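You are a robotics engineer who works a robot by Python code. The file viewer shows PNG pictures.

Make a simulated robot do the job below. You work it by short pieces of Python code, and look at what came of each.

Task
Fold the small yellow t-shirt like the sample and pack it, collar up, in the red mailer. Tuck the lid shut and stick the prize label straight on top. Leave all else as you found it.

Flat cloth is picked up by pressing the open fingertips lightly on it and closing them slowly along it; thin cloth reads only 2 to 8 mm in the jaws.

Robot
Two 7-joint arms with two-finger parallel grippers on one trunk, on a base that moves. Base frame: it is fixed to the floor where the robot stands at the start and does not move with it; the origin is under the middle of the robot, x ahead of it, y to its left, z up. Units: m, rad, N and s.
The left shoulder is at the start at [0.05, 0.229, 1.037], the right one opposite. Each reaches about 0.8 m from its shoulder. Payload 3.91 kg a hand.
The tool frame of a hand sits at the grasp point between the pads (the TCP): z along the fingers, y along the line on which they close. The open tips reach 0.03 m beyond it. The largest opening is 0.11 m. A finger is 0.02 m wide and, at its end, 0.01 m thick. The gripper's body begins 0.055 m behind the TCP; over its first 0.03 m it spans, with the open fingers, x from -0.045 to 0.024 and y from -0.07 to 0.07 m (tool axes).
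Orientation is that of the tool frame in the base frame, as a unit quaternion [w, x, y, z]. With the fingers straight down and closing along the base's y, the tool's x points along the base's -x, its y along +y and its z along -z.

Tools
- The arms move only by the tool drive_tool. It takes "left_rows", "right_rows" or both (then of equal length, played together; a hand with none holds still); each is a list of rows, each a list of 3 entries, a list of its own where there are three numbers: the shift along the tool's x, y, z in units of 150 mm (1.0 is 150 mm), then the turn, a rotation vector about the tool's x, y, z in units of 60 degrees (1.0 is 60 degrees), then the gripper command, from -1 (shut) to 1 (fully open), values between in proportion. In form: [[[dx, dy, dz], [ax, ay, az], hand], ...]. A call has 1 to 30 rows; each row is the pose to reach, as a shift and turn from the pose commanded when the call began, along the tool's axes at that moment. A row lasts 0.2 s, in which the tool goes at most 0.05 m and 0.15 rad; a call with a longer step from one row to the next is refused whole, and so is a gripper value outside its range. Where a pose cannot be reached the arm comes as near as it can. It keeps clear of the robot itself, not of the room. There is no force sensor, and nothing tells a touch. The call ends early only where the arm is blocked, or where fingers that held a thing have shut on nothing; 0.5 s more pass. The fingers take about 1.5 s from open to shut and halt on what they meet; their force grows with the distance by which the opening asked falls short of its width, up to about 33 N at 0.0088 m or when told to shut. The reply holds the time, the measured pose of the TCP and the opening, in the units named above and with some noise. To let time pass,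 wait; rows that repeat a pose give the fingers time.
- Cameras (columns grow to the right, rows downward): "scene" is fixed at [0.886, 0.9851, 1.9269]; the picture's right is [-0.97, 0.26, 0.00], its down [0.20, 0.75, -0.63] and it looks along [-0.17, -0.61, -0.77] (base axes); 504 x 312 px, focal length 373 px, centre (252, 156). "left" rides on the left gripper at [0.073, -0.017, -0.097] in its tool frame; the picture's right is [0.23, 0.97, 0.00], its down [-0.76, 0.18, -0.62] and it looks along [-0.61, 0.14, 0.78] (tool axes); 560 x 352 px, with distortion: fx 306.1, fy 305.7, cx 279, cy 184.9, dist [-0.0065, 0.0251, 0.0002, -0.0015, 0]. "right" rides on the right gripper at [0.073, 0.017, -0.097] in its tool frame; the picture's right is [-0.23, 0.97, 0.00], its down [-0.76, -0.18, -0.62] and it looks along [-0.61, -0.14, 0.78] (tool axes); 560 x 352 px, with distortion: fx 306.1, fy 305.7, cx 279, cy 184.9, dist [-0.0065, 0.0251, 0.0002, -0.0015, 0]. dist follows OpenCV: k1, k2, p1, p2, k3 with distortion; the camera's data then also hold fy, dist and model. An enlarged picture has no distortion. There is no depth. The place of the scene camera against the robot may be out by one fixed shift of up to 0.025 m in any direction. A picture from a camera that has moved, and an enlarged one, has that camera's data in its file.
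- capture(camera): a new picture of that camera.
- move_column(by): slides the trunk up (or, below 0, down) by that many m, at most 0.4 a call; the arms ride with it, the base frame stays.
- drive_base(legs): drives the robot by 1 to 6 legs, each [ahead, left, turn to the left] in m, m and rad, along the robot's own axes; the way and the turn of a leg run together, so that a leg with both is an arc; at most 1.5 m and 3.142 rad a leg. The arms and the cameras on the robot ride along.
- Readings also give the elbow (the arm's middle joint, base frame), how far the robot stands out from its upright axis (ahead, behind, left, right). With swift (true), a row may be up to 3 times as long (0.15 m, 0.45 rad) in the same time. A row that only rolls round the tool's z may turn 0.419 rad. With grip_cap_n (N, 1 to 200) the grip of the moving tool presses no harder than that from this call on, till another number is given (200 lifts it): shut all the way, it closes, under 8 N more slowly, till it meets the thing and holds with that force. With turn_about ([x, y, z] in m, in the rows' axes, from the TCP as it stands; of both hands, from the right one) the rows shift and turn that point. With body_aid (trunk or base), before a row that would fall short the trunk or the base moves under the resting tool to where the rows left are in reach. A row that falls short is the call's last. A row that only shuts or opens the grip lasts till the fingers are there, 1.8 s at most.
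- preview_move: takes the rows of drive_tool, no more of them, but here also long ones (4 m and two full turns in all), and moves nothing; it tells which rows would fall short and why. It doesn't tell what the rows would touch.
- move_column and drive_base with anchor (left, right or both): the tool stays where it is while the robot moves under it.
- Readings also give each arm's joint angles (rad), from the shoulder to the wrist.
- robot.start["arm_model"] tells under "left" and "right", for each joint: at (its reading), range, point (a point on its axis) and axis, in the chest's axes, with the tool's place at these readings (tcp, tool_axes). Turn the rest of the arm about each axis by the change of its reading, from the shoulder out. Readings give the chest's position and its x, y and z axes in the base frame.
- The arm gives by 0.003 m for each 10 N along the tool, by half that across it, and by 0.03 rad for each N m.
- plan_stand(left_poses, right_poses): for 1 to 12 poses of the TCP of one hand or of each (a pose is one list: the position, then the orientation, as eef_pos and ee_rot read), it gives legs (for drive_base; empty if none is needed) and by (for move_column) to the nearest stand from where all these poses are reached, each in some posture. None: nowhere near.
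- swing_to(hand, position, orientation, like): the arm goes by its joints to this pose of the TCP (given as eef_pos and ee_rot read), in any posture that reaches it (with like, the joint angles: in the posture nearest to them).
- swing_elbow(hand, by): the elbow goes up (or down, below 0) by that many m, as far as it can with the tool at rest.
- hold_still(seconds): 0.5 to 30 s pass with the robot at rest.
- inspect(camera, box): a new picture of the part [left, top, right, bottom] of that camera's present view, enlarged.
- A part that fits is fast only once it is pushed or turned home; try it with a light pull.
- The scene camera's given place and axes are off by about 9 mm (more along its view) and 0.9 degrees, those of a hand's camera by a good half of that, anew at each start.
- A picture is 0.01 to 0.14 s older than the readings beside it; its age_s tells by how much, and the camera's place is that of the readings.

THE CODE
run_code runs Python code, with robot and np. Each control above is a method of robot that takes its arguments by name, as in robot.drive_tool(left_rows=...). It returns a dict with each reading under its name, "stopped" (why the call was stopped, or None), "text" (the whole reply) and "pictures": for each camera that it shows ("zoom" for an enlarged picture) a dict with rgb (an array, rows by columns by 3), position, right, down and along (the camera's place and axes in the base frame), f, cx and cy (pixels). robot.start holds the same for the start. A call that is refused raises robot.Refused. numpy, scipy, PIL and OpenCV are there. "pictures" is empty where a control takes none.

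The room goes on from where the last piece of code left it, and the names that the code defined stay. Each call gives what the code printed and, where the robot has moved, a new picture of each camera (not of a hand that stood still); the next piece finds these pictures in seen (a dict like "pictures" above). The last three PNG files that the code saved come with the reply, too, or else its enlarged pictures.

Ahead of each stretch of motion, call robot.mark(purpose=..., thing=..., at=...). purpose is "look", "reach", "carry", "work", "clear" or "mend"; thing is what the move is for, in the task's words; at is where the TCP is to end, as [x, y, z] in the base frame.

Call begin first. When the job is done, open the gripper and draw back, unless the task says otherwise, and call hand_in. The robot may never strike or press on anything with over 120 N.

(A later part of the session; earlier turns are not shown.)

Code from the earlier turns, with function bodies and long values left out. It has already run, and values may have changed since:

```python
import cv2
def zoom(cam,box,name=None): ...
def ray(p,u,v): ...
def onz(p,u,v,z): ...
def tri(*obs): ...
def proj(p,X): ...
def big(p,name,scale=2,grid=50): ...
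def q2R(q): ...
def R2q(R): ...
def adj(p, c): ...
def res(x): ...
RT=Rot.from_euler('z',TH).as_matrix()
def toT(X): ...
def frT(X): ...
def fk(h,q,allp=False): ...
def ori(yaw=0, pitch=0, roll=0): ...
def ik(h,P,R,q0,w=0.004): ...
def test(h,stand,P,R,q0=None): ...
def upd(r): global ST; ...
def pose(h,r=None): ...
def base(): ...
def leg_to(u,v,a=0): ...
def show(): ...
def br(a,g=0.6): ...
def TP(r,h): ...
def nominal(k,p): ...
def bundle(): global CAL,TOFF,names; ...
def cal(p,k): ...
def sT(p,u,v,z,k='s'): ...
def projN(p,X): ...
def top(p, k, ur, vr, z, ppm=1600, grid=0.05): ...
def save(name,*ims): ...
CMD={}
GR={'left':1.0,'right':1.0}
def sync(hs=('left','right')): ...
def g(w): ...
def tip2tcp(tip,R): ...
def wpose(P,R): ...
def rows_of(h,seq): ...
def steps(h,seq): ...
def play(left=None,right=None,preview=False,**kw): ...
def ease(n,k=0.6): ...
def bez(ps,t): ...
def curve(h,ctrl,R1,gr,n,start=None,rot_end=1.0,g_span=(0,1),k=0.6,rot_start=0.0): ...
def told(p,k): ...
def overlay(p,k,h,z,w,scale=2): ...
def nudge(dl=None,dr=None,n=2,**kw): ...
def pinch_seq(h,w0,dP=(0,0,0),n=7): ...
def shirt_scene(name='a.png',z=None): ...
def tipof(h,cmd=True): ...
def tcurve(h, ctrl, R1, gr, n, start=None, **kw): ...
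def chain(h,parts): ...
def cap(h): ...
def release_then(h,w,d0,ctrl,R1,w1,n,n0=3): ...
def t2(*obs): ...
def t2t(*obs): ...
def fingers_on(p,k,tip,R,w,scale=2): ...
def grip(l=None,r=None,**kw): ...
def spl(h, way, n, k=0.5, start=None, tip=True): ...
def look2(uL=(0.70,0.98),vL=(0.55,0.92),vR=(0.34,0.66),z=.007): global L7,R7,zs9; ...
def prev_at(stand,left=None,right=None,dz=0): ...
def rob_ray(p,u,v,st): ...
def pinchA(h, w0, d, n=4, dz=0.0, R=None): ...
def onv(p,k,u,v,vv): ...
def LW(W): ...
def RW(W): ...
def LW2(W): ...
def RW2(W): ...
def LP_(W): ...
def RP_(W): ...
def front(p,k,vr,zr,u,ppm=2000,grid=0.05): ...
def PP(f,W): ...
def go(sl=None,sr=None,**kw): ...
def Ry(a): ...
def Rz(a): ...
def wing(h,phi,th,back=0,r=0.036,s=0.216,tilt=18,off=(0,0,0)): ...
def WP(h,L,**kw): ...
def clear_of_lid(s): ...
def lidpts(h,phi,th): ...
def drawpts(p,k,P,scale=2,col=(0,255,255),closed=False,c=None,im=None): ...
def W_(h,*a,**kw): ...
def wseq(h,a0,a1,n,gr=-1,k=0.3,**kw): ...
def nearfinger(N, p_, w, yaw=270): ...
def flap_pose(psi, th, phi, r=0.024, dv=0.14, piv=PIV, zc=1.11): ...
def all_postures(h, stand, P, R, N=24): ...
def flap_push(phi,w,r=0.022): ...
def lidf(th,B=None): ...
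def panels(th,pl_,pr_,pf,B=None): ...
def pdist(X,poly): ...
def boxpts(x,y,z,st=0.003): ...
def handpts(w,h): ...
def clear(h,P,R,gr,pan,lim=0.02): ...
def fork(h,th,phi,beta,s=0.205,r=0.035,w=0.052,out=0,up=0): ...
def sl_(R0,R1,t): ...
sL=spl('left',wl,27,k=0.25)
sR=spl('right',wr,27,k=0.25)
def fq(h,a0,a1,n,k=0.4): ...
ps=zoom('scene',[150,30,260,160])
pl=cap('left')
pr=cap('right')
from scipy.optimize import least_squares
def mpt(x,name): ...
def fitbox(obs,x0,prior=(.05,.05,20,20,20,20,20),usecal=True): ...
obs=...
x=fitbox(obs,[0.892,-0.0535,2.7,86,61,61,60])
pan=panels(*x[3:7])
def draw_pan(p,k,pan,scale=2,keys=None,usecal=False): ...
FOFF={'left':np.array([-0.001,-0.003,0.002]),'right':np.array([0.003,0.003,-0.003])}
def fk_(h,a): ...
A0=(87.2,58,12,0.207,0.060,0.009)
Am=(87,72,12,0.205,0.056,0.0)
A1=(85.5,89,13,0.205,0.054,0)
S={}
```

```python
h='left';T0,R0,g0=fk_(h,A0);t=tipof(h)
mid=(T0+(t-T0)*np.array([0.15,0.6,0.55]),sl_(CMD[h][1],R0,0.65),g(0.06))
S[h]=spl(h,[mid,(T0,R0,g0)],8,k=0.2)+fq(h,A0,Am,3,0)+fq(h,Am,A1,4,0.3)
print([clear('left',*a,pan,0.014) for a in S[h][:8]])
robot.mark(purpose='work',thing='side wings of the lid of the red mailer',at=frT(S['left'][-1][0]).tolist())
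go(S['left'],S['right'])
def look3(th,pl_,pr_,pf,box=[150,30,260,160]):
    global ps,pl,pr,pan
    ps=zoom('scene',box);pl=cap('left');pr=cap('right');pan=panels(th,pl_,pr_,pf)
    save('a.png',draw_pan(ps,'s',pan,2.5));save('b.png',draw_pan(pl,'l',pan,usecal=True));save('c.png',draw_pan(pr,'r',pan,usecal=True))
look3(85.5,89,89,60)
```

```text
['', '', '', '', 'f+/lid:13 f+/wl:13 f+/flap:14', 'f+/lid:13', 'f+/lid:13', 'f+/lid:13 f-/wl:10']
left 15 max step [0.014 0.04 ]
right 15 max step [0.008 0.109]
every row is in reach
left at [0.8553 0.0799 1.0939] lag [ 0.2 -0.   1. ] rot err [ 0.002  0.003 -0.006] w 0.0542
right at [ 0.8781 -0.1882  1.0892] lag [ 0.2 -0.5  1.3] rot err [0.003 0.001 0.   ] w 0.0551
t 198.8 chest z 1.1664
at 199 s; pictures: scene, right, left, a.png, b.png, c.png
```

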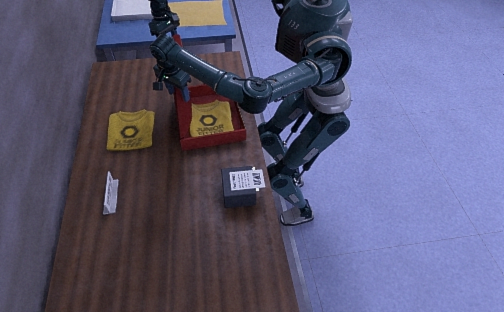

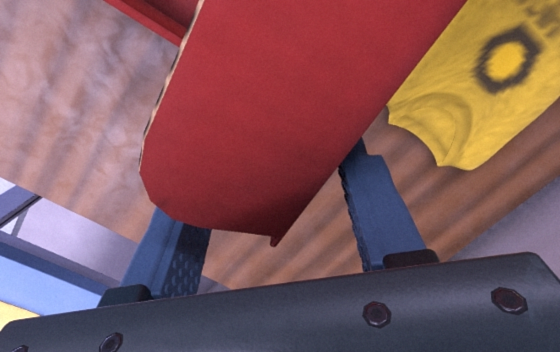

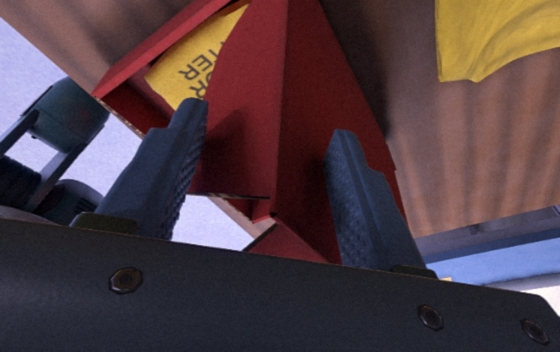

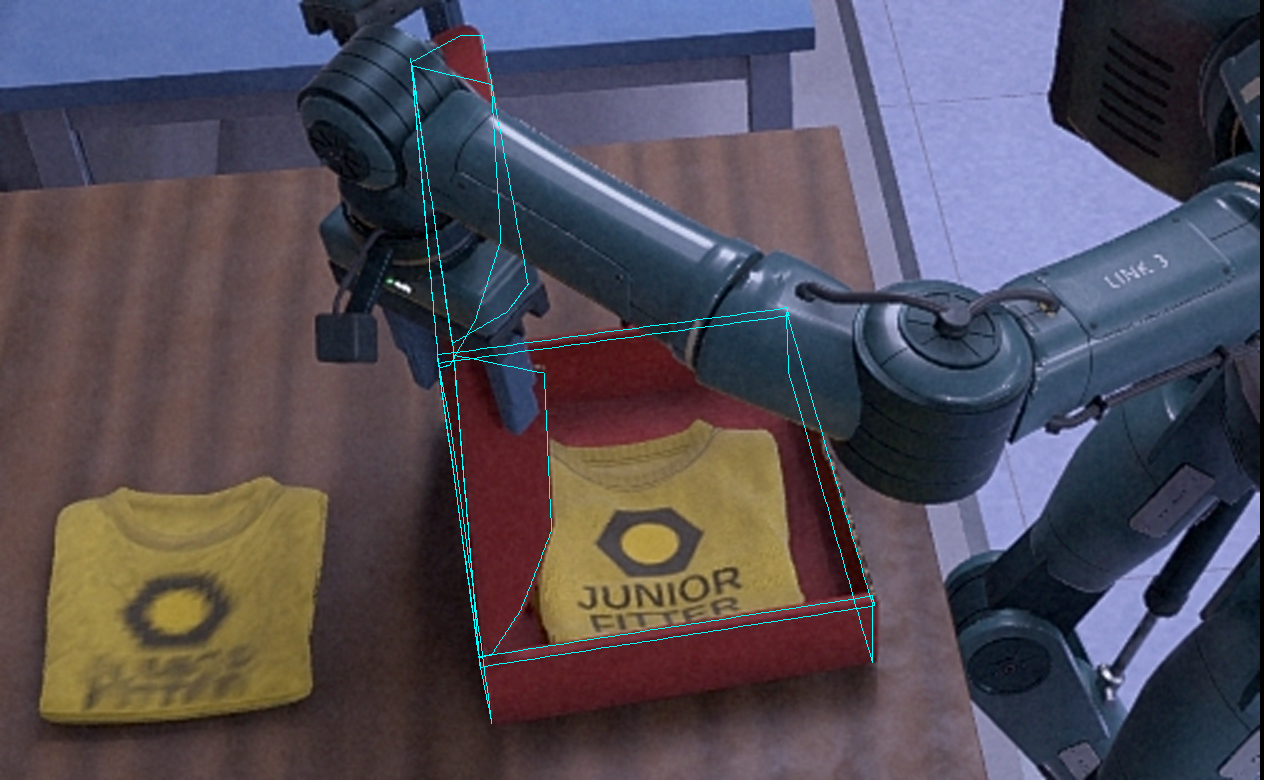

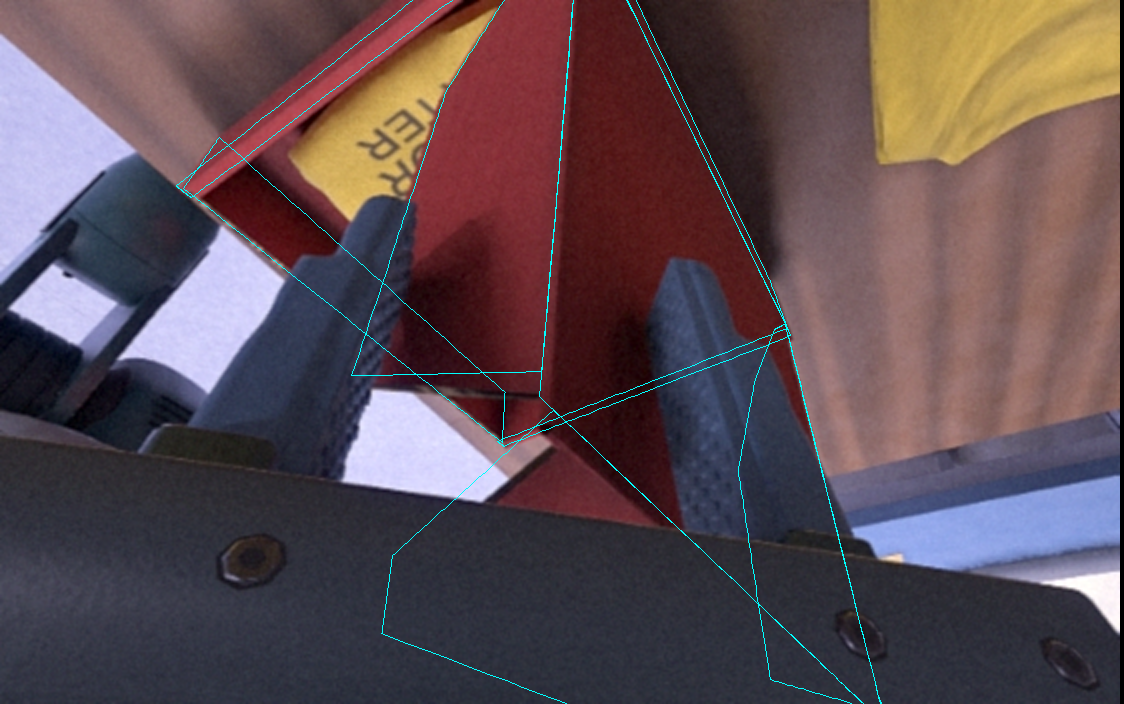

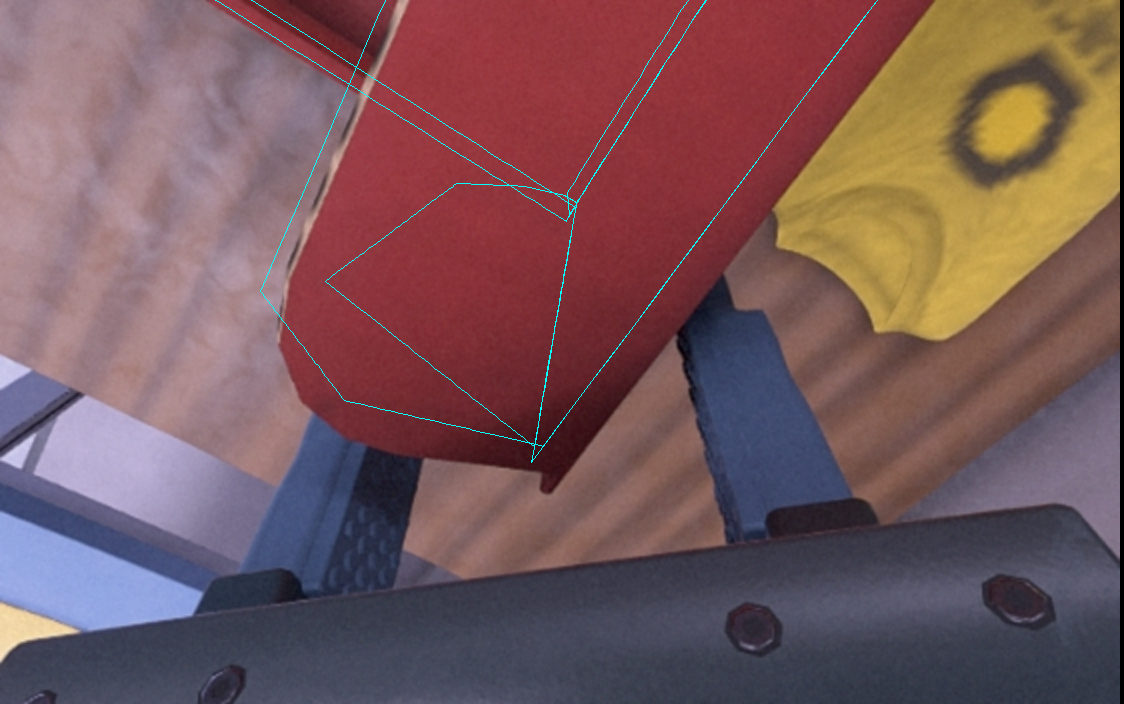

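```python
A2=(36,90.5,43,0.205,0.054,0)
sl1=fq('left',A1,A2,13);sr1=fq('right',A1,A2,13)
robot.mark(purpose='work',thing='lid of the red mailer',at=frT(sl1[-1][0]).tolist())
go(sl1,sr1)
look3(36,90.5,90.5,60,box=[160,60,260,160])
```

```text
left 13 max step [0.018 0.058]
right 13 max step [0.018 0.058]
every row is in reach
left at [0.7014 0.0763 0.9958] lag [-0.1 -0.1  1.4] rot err [ 0.001  0.002 -0.002] w 0.0542
right at [ 0.725  -0.2049  0.9912] lag [-0.3  0.5  1.8] rot err [-0.001 -0.002 -0.006] w 0.0534
t 201.9 chest z 1.166
at 202 s; pictures: scene, right, left, a.png, b.png, c.png
```

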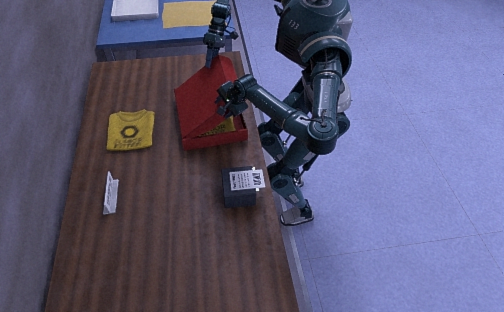

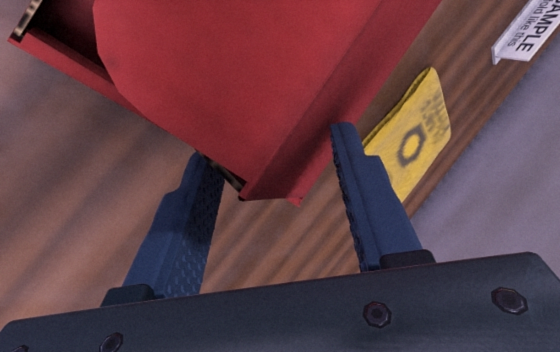

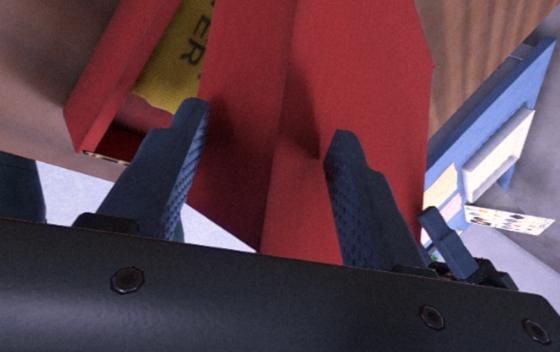

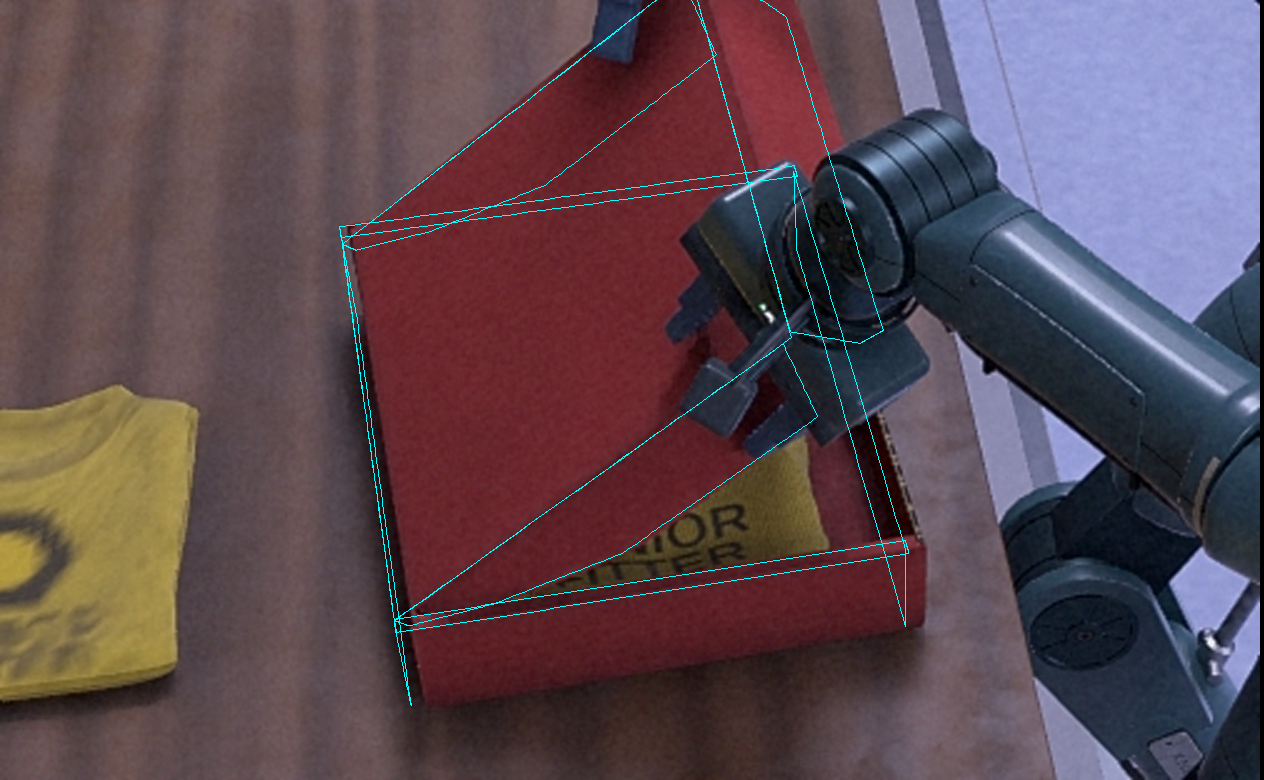

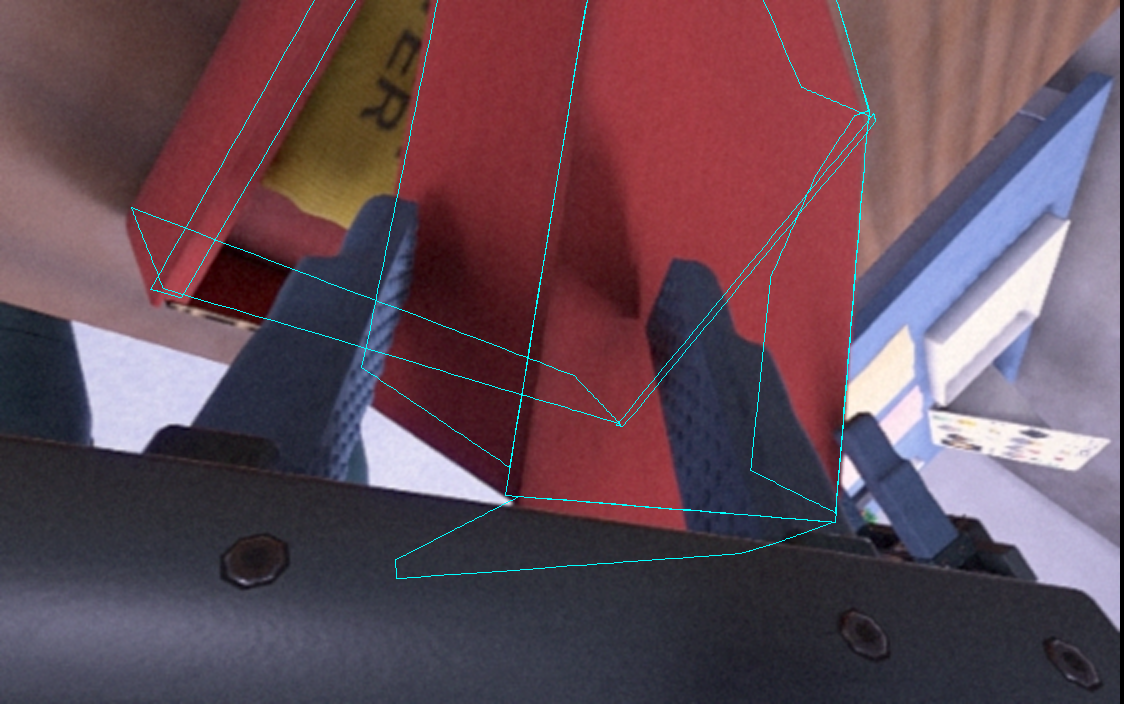

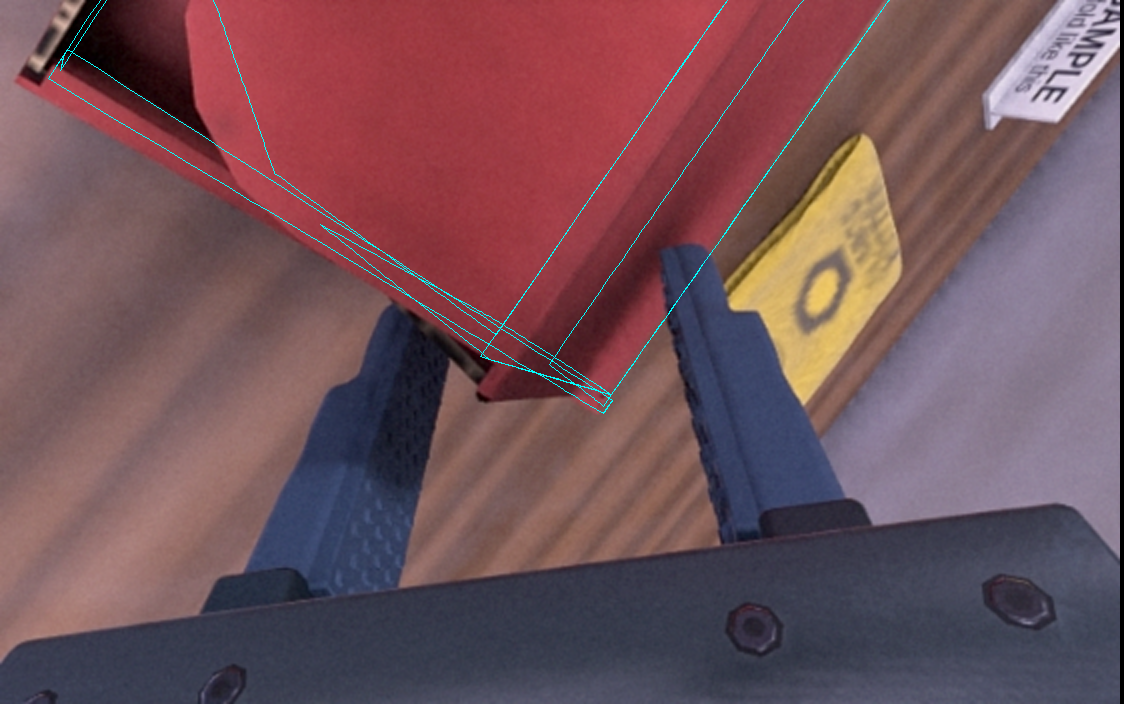

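```python
z1=zoom('scene',[178,122,228,153])
big(z1,'a.png',2.5,0)
obs=[(ps,'s',2.5,926,546,('sl',2),1),(ps,'s',2.5,412,627,('sl',1),1),(ps,'s',2.5,348,230,('sr',1),.5),
(pl,'l',2,152,303,('sl',2),1),(pl,'l',2,517,503,('lid',1),.5),
(pr,'r',2,16,79,('sr',2),1),(pr,'r',2,484,400,('lid',2),1)]
x=fitbox(obs,[0.88,-0.0524,3.9,36,90,90,60])
B2=dict(H=np.array([x[0],x[1],0.860]),psi=x[2]);pn=panels(*x[3:7],B2)
save('b.png',draw_pan(z1,'s',pn,2.5));save('c.png',draw_pan(pr,'r',pn,usecal=True))
```

```text
[ 0.8822 -0.0543  4.4162 37.6911 90.     90.     60.    ]
[[-2.3, -0.1], [-0.9, 0.7], [-0.1, -1.7], [0.4, 2.8], [0.7, 2.5], [0.5, -0.7], [0.4, -1.3]]
at 202 s; pictures: a.png, b.png, c.png
```

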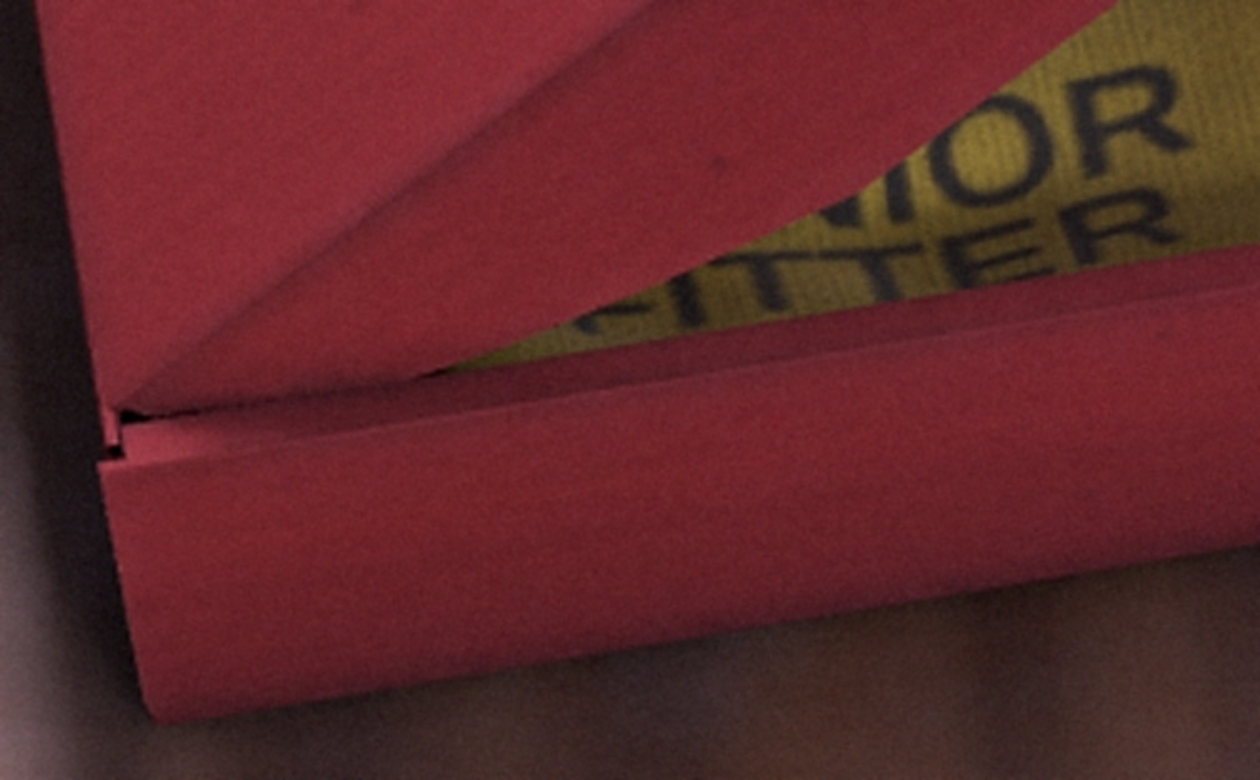

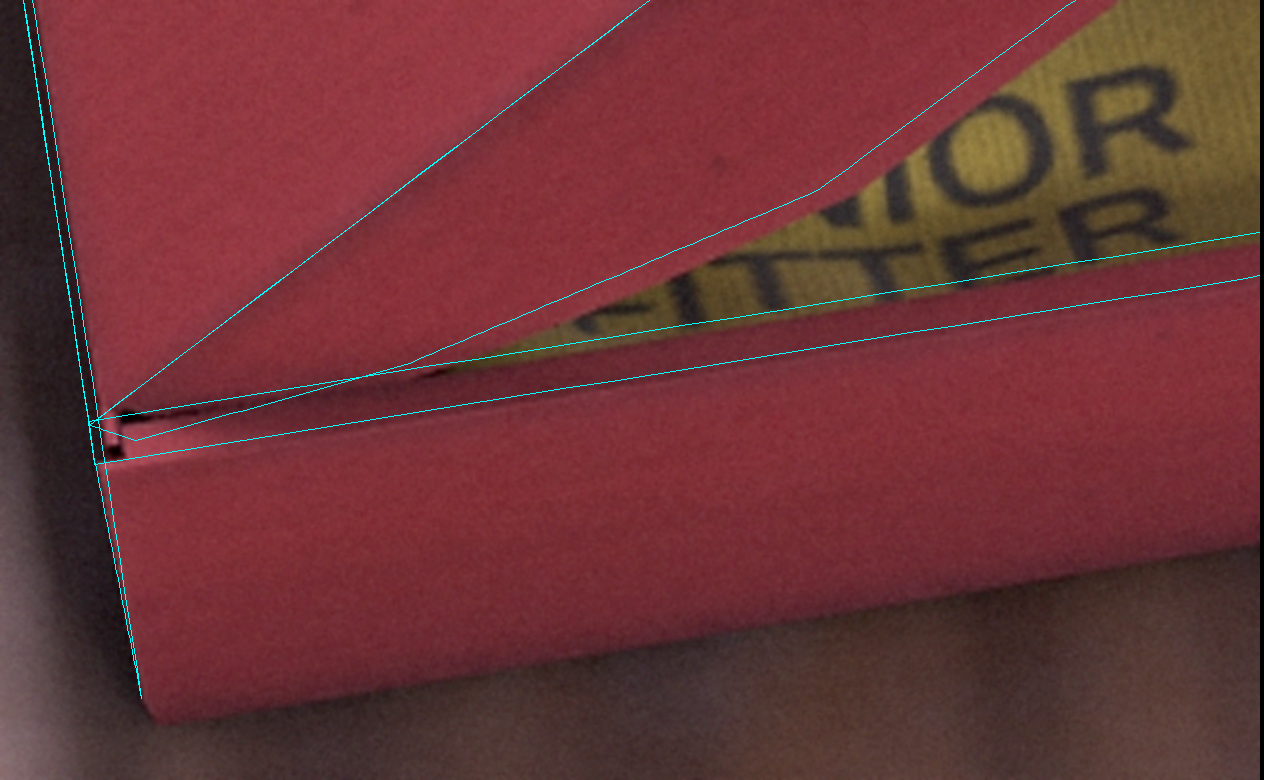

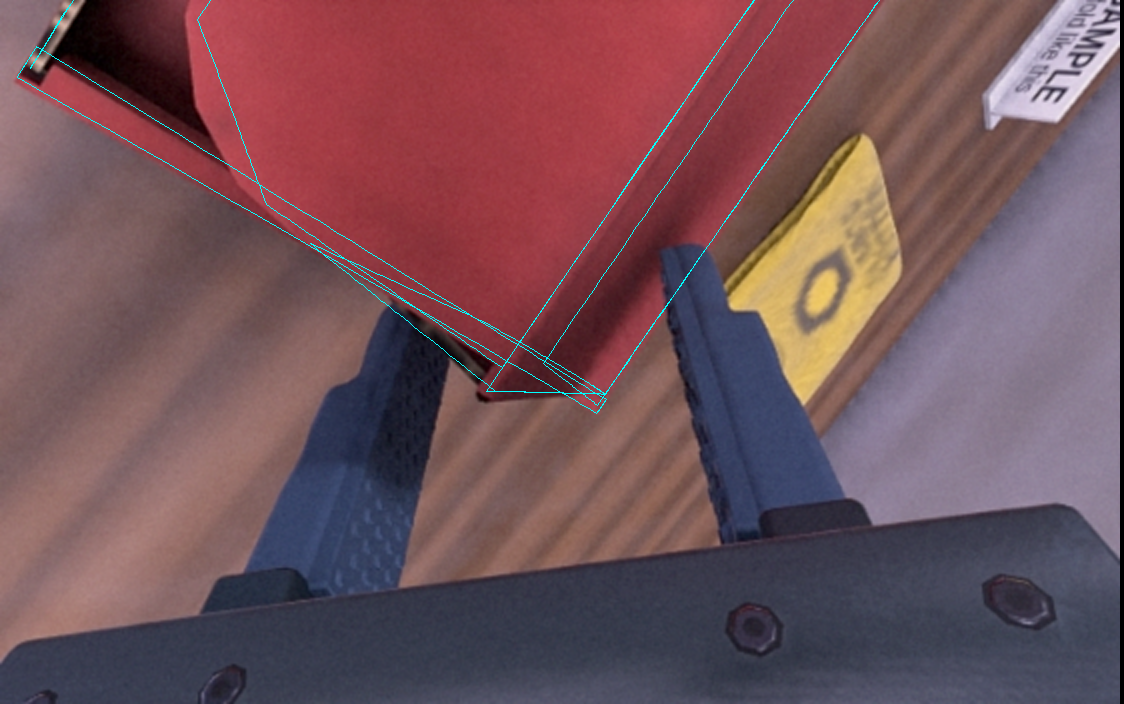

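```python
BOX=B2;TH0=37.7
def tolid(X,th): S_,N_,E_=lidf(th);d=X-BOX['H'];return np.array([d@S_,d@N_,d@E_])
def frlid(c,th): S_,N_,E_=lidf(th);return BOX['H']+c[0]*S_+c[1]*N_+c[2]*E_
sq={}
for h in('left','right'):
    c=tolid(tipof(h),TH0);print(h,c)
    FOFF[h]=np.zeros(3);Tm,Rm,_=fork(h,TH0,90.5,43,w=0.054);dc=c-tolid(Tm,TH0);print(dc)
    out=[]
    for e in ease(6,0.5):
        th=TH0+(20.5-TH0)*e;T,R,gg=fork(h,th,90.5,43+9*e,w=0.054);T=frlid(tolid(T,th)+dc,th);out.append((tip2tcp(T,R),R,gg))
    sq[h]=out;print(clear(h,*out[-1],panels(20.5,90,90,60),0.03))
robot.mark(purpose='work',thing='lid of the red mailer',at=frT(sq['left'][-1][0]).tolist())
go(sq['left'],sq['right'])
look3(20.5,90.5,90.5,60,box=[160,70,260,160])
```

```text
left [ 0.1945 -0.0116  0.1297]
[-0.0037 -0.0008 -0.0001]
f+/lid:2 f+/wl:28 f-/lid:26 f-/wl:1 f-/sl:27
right [ 0.1896 -0.0141 -0.1242]
[-0.0086 -0.0034  0.0056]
f+/lid:0 f+/wr:30 f-/lid:24 f-/wr:0 f-/sr:23
left 6 max step [0.013 0.046]
right 6 max step [0.013 0.046]
every row is in reach
left at [0.674  0.0755 0.9393] lag [-0.6 -0.2  1. ] rot err [ 0.006  0.002 -0.006] w 0.0539
right at [ 0.699  -0.2085  0.9356] lag [-1.3  0.4  1.4] rot err [-0.002 -0.001 -0.004] w 0.0534
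t 203.5 chest z 1.1656
at 204 s; pictures: scene, right, left, a.png, b.png, c.png
```

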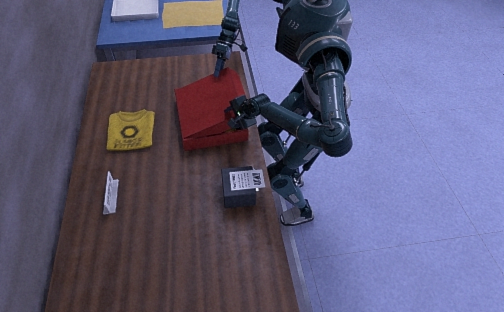

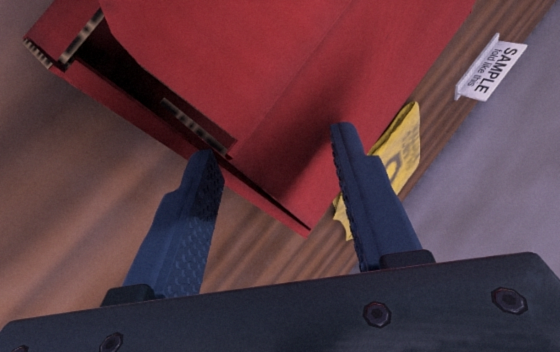

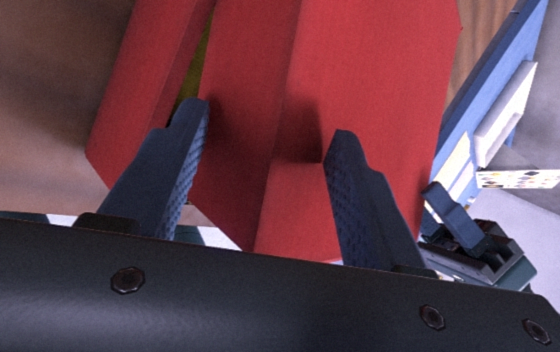

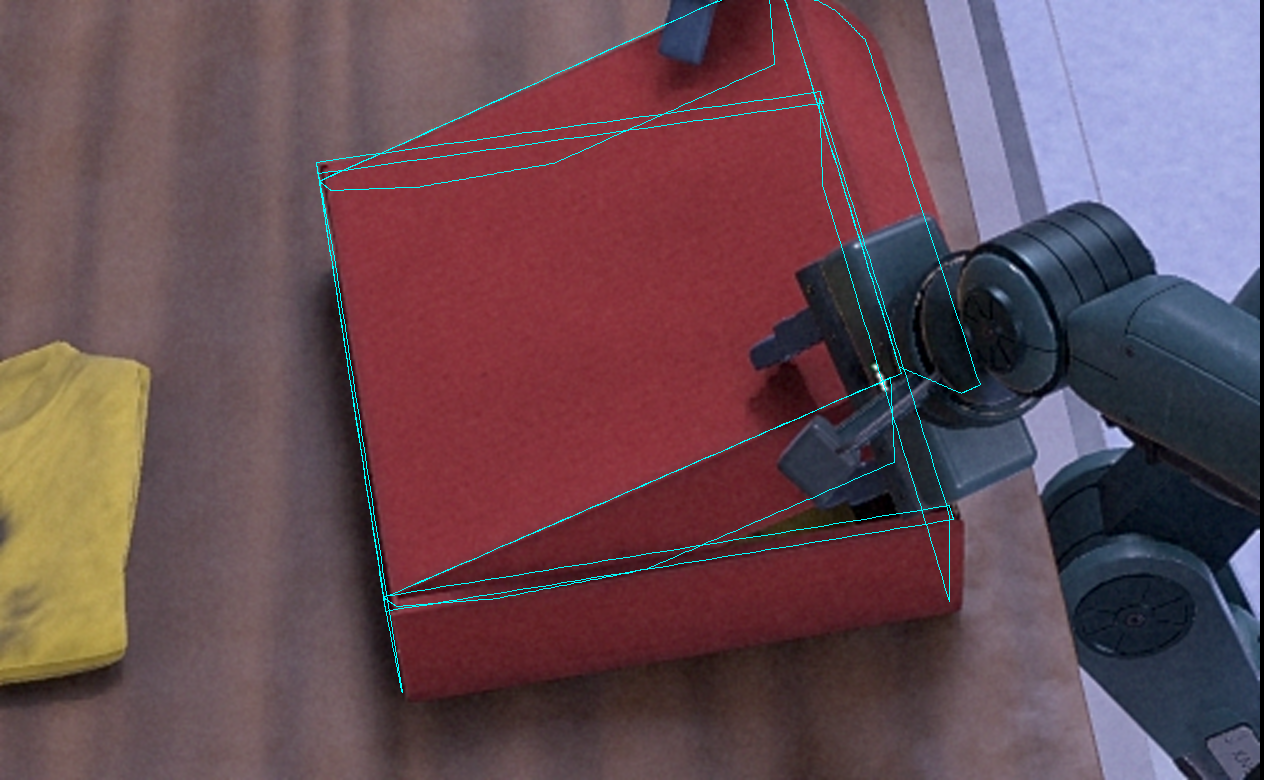

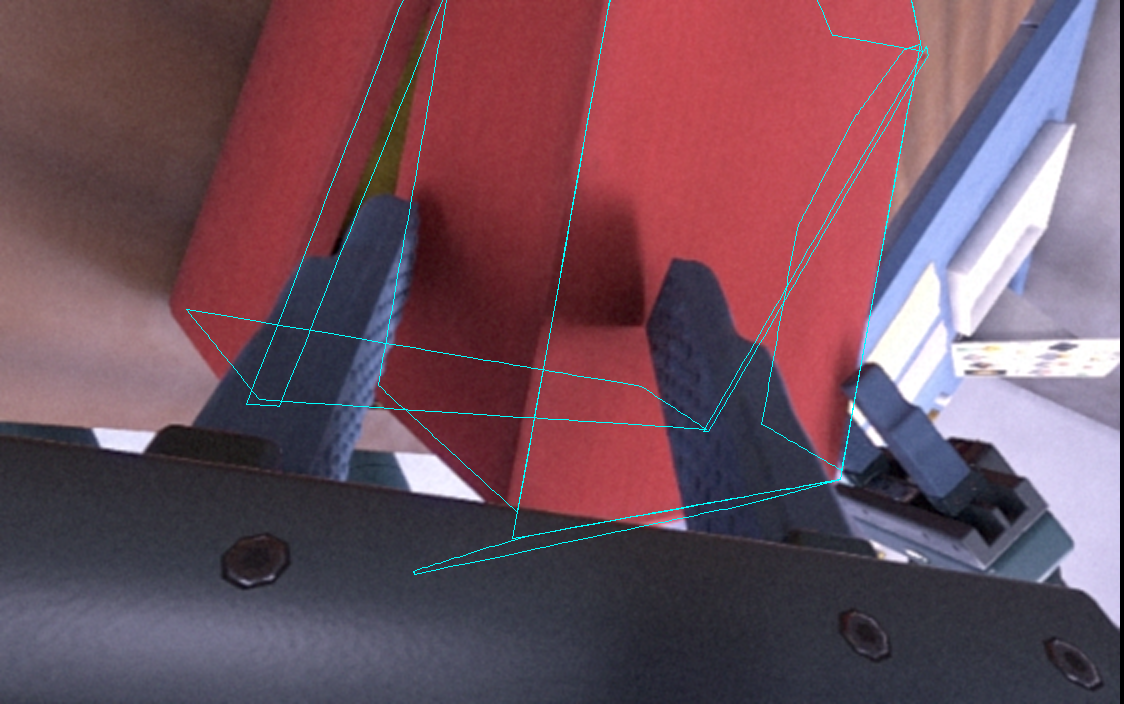

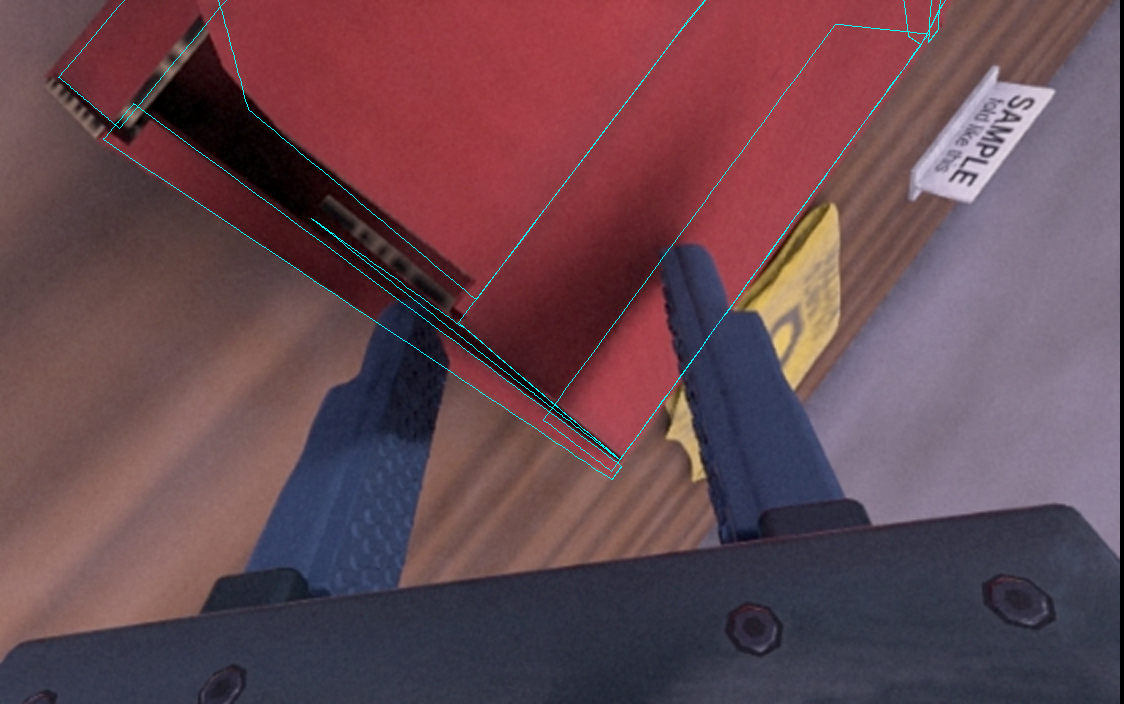

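```python
ps2=zoom('scene',[170,55,270,155]);big(ps2,'a.png',2.5)
obs=[(ps,'s',2.5,963,517,('sl',2),1),(ps,'s',2.5,394,613,('sl',1),1),(ps,'s',2.5,322,164,('sr',1),.5),
(pr,'r',2,104,139,('sr',2),1),(pr,'r',2,453,314,('lid',2),1),(pr,'r',2,613,477,('sr',1),1),(pl,'l',2,842,480,('lid',2),.3)]
x=fitbox(obs,[0.88,-0.0524,3.9,21,90,90,60])
BOX=dict(H=np.array([x[0],x[1],0.860]),psi=x[2]);TH1=x[3]
ims=[]
for pf in(50,60):
    ims.append(draw_pan(pr,'r',panels(x[3],90,90,pf),usecal=True,keys=['flap','fw'])[:350,:600])
save('b.png',*ims)
save('c.png',*[draw_pan(ps2,'s',panels(x[3],90,90,pf),2.5,keys=['flap','fw'])[:500,500:1000] for pf in(50,60)])
```

```text
[ 0.88   -0.0521  4.9703 20.3392 90.     90.     60.    ]
[[-0.8, 0.5], [0.2, 0.4], [-1.1, 0.3], [-1.0, -0.1], [-0.1, 0.5], [0.5, -0.4], [-0.7, 0.0]]
at 204 s; pictures: a.png, b.png, c.png
```

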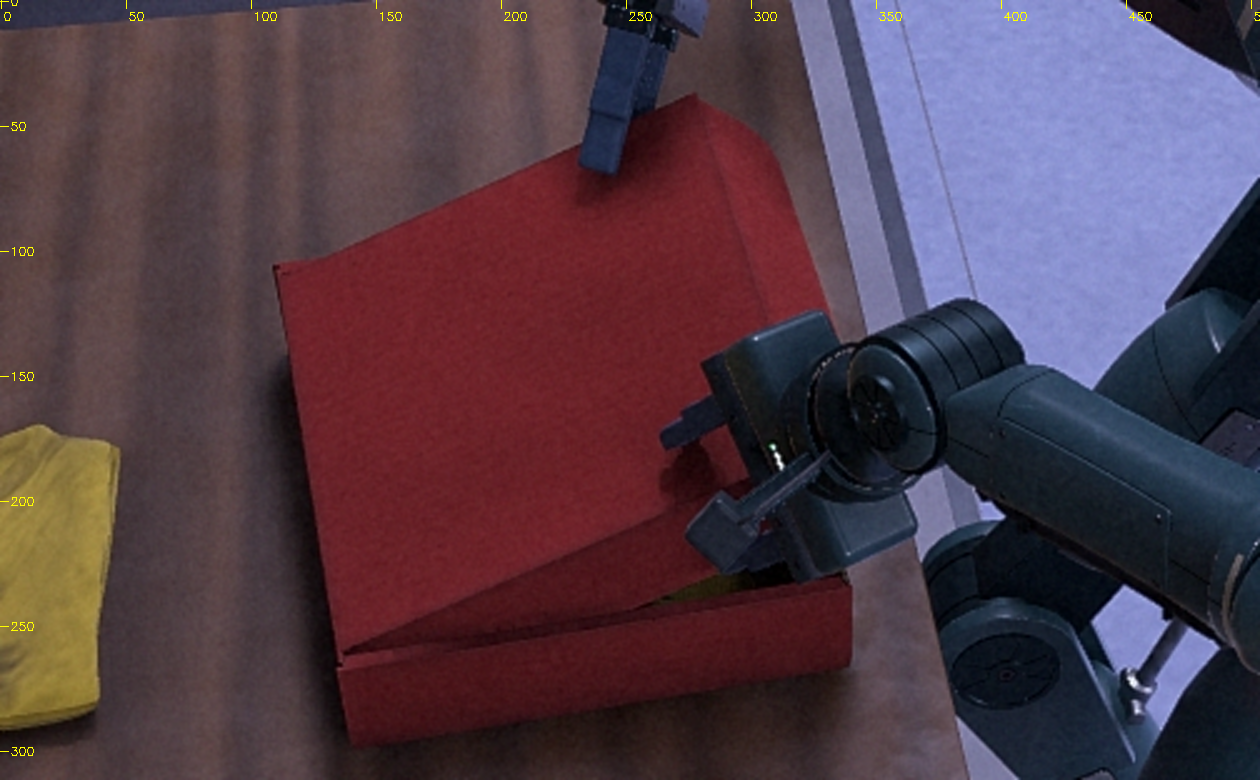

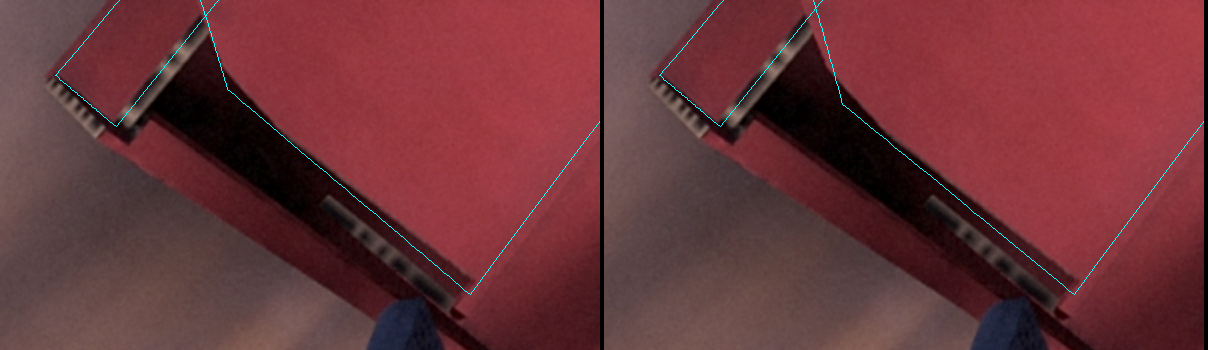

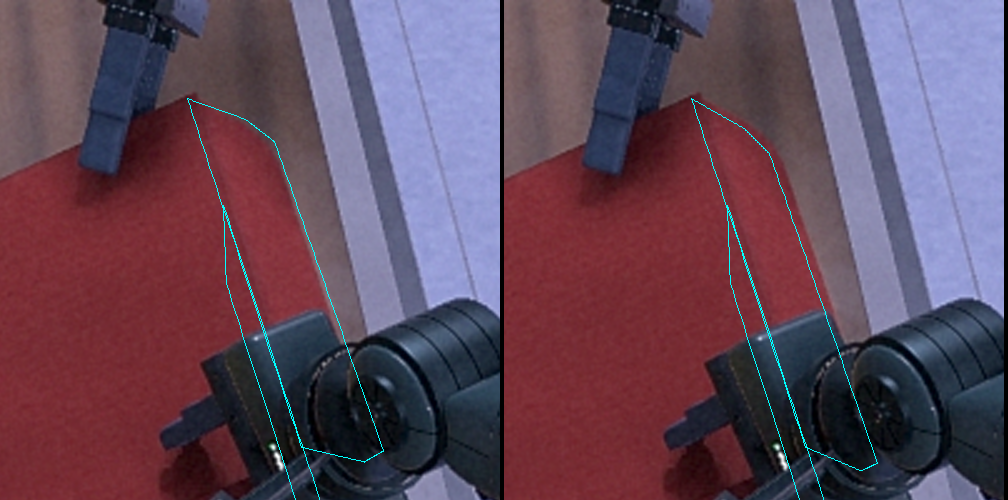

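```python
LL=0.251;RO=np.array([0.001,0.002,-0.002])
def ffork(th,phi,w,pitch=25,r=0.027,Ec=-0.03,lift=0):
    S_,N_,E_=lidf(th);ph=np.radians(phi);p=np.radians(pitch);M=Rz(BOX['psi'])
    nf=np.sin(ph)*S_+np.cos(ph)*N_
    C=BOX['H']+LL*S_+r*(np.cos(ph)*S_-np.sin(ph)*N_)+(0.0015+lift)*nf+Ec*E_
    return C+M@np.array([np.cos(p),0,np.sin(p)])*w/2+RO,M@ori(-90,pitch),g(w)
pan=panels(20.4,90,92,58)
Tf,Rf,gf=ffork(20.4,58,0.036,lift=0.008)
tr=tipof('right');Rr=CMD['right'][1]
wr=[(tr-Rr[:,2]*0.022+[0,0,0.004],sl_(Rr,Rf,0.08),g(0.056)),(np.array([0.675,-0.195,0.968]),sl_(Rr,Rf,0.42),g(0.05)),(Tf+[0,-0.035,0.025],sl_(Rr,Rf,0.82),g(0.04)),(Tf,Rf,gf)]
sR=spl('right',wr,13,k=0.4)
for i,b in enumerate(sR): print(i,clear('right',*b,pan,0.016))
def hh(a,b):
    from scipy.spatial import cKDTree
    A=np.vstack([a[0]+X@a[1].T for X in handpts((a[2]+1)*.055,'left').values()]);B=np.vstack([b[0]+X@b[1].T for X in handpts((b[2]+1)*.055,'right').values()])
    return cKDTree(A).query(B)[0].min()
print('hand-hand',min(hh((*CMD['left'],GR['left']),b) for b in sR[-4:]))
tuck=[(20.4,58,0.036),(20,75,0.040),(18.5,92,0.043),(15.5,106,0.045),(12.5,109,0.046),(9.5,106,0.046)]
tk=[]
for th,ph,w in tuck:
    T,R,gg=ffork(th,ph,w);tk.append((tip2tcp(T,R),R,gg))
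    print(th,ph,T.round(4),'tip x,z',round(LL*np.cos(np.radians(th))+0.051*np.cos(np.radians(ph-th)),4),round(LL*np.sin(np.radians(th))-0.051*np.sin(np.radians(ph-th)),4),clear('right',tip2tcp(T-RO,R),R,gg,panels(th,90,90,ph),0.02))
play(None,sR+tk,preview=True);
```

```text
0 f+/lid:3 f-/wr:2
1 f+/lid:7 f-/wr:5
2 f+/lid:13 f-/wr:8
3 f-/wr:7
4 f-/lid:6 f-/wr:1 f-/flap:15
5 f-/lid:0 f-/wr:2 f-/flap:1
6 f-/lid:5 f-/wr:12 f-/flap:6
7 
8 
9 
10 
11 f+/lid:14 f+/flap:14 f-/flap:13
12 f+/lid:6 f+/flap:8 f-/flap:7
hand-hand 0.05032107430440732
20.4 58 [ 0.6433 -0.1009  0.9378] tip x,z 0.2757 0.0564 f+/lid:4 f+/flap:9 f-/flap:2
20 75 [ 0.6501 -0.1003  0.931 ] tip x,z 0.2651 0.0441 f+/lid:3 f+/flap:16 f-/flap:2
18.5 92 [ 0.6568 -0.0998  0.9213] tip x,z 0.2525 0.0307 f+/lid:3 f-/lid:19 f-/flap:2
15.5 106 [ 0.6617 -0.0993  0.9076] tip x,z 0.2414 0.0161 f+/lid:3 f-/lid:13 f-/flap:2
12.5 109 [ 0.6618 -0.0993  0.8951] tip x,z 0.2393 0.0037 f+/lid:2 f-/lid:10 f-/flap:2
9.5 106 [ 0.6593 -0.0995  0.8822] tip x,z 0.2418 -0.0092 f+/lid:0 f-/lid:10 f-/flap:2 f-/fw:8
right 19 max step [0.032 0.174]
right hand would fall short: row 7, 8, 9 (row 7: joint 4 at its end (1 is at the shoulder); short by 0.02 m and 0.175 rad; another posture of the arm reaches the last pose; with body_aid the robot looks for a place from which the rows are in reach)
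at 204 s; pictures: scene
```

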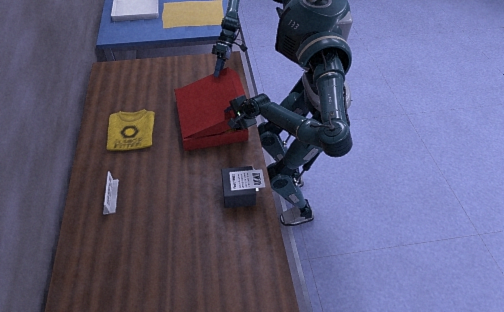

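```python
M=Rz(BOX['psi'])
wr=[(tr-Rr[:,2]*0.02+[0,-0.002,0.008],sl_(Rr,M@ori(-50,8,18),0.25),g(0.056)),(np.array([0.70,-0.203,0.968]),M@ori(-48,10,20),g(0.05)),(np.array([0.672,-0.16,0.985]),M@ori(-68,12,7),g(0.044)),(Tf+[0.005,-0.015,0.024],M@ori(-84,20,1),g(0.038)),(Tf,Rf,gf)]
sR=spl('right',wr,14,k=0.35)
for i,b in enumerate(sR): print(i,clear('right',*b,pan,0.016),round(np.linalg.norm(b[0]-b[1][:,2]*0.19-[0.367,-0.349,1.166]),3))
play(None,sR+tk,preview=True);print(steps('right',sR))
```

```text
0 f+/lid:5 f-/wr:2 0.283
1 f+/lid:10 f-/wr:7 0.28
2 f-/wr:9 0.278
3 f-/lid:11 f-/wr:7 0.282
4 f-/lid:7 f-/wr:7 0.295
5 f-/lid:15 f-/wr:15 0.308
6  0.303
7  0.306
8  0.301
9  0.299
10  0.3
11  0.301
12 f+/lid:13 f+/flap:13 f-/flap:13 0.301
13 f+/lid:6 f+/flap:8 f-/flap:7 0.3
right 20 max step [0.031 0.172]
every row is in reach
[0.031 0.172]
at 204 s; pictures: scene
```

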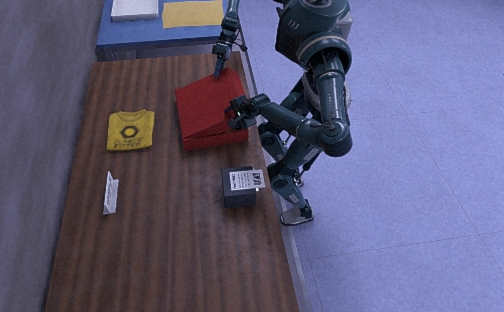

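```python
wr[1]=(np.array([0.70,-0.208,0.97]),M@ori(-48,10,20),g(0.05));wr[2]=(np.array([0.672,-0.165,0.987]),M@ori(-68,12,7),g(0.044))
sR=spl('right',wr,16,k=0.25)
robot.mark(purpose='reach',thing='tuck flap of the red mailer',at=frT(sR[-1][0]).tolist())
go(None,sR)
look3(20.4,90,90,58,box=[170,55,270,155])
```

```text
right 16 max step [0.026 0.148]
every row is in reach
right at [ 0.6258 -0.1018  0.9729] lag [-0.   0.6  1.6] rot err [ 0.005 -0.001 -0.001] w 0.0371
t 207.3 chest z 1.1668
at 207 s; pictures: scene, right, a.png, b.png, c.png
```

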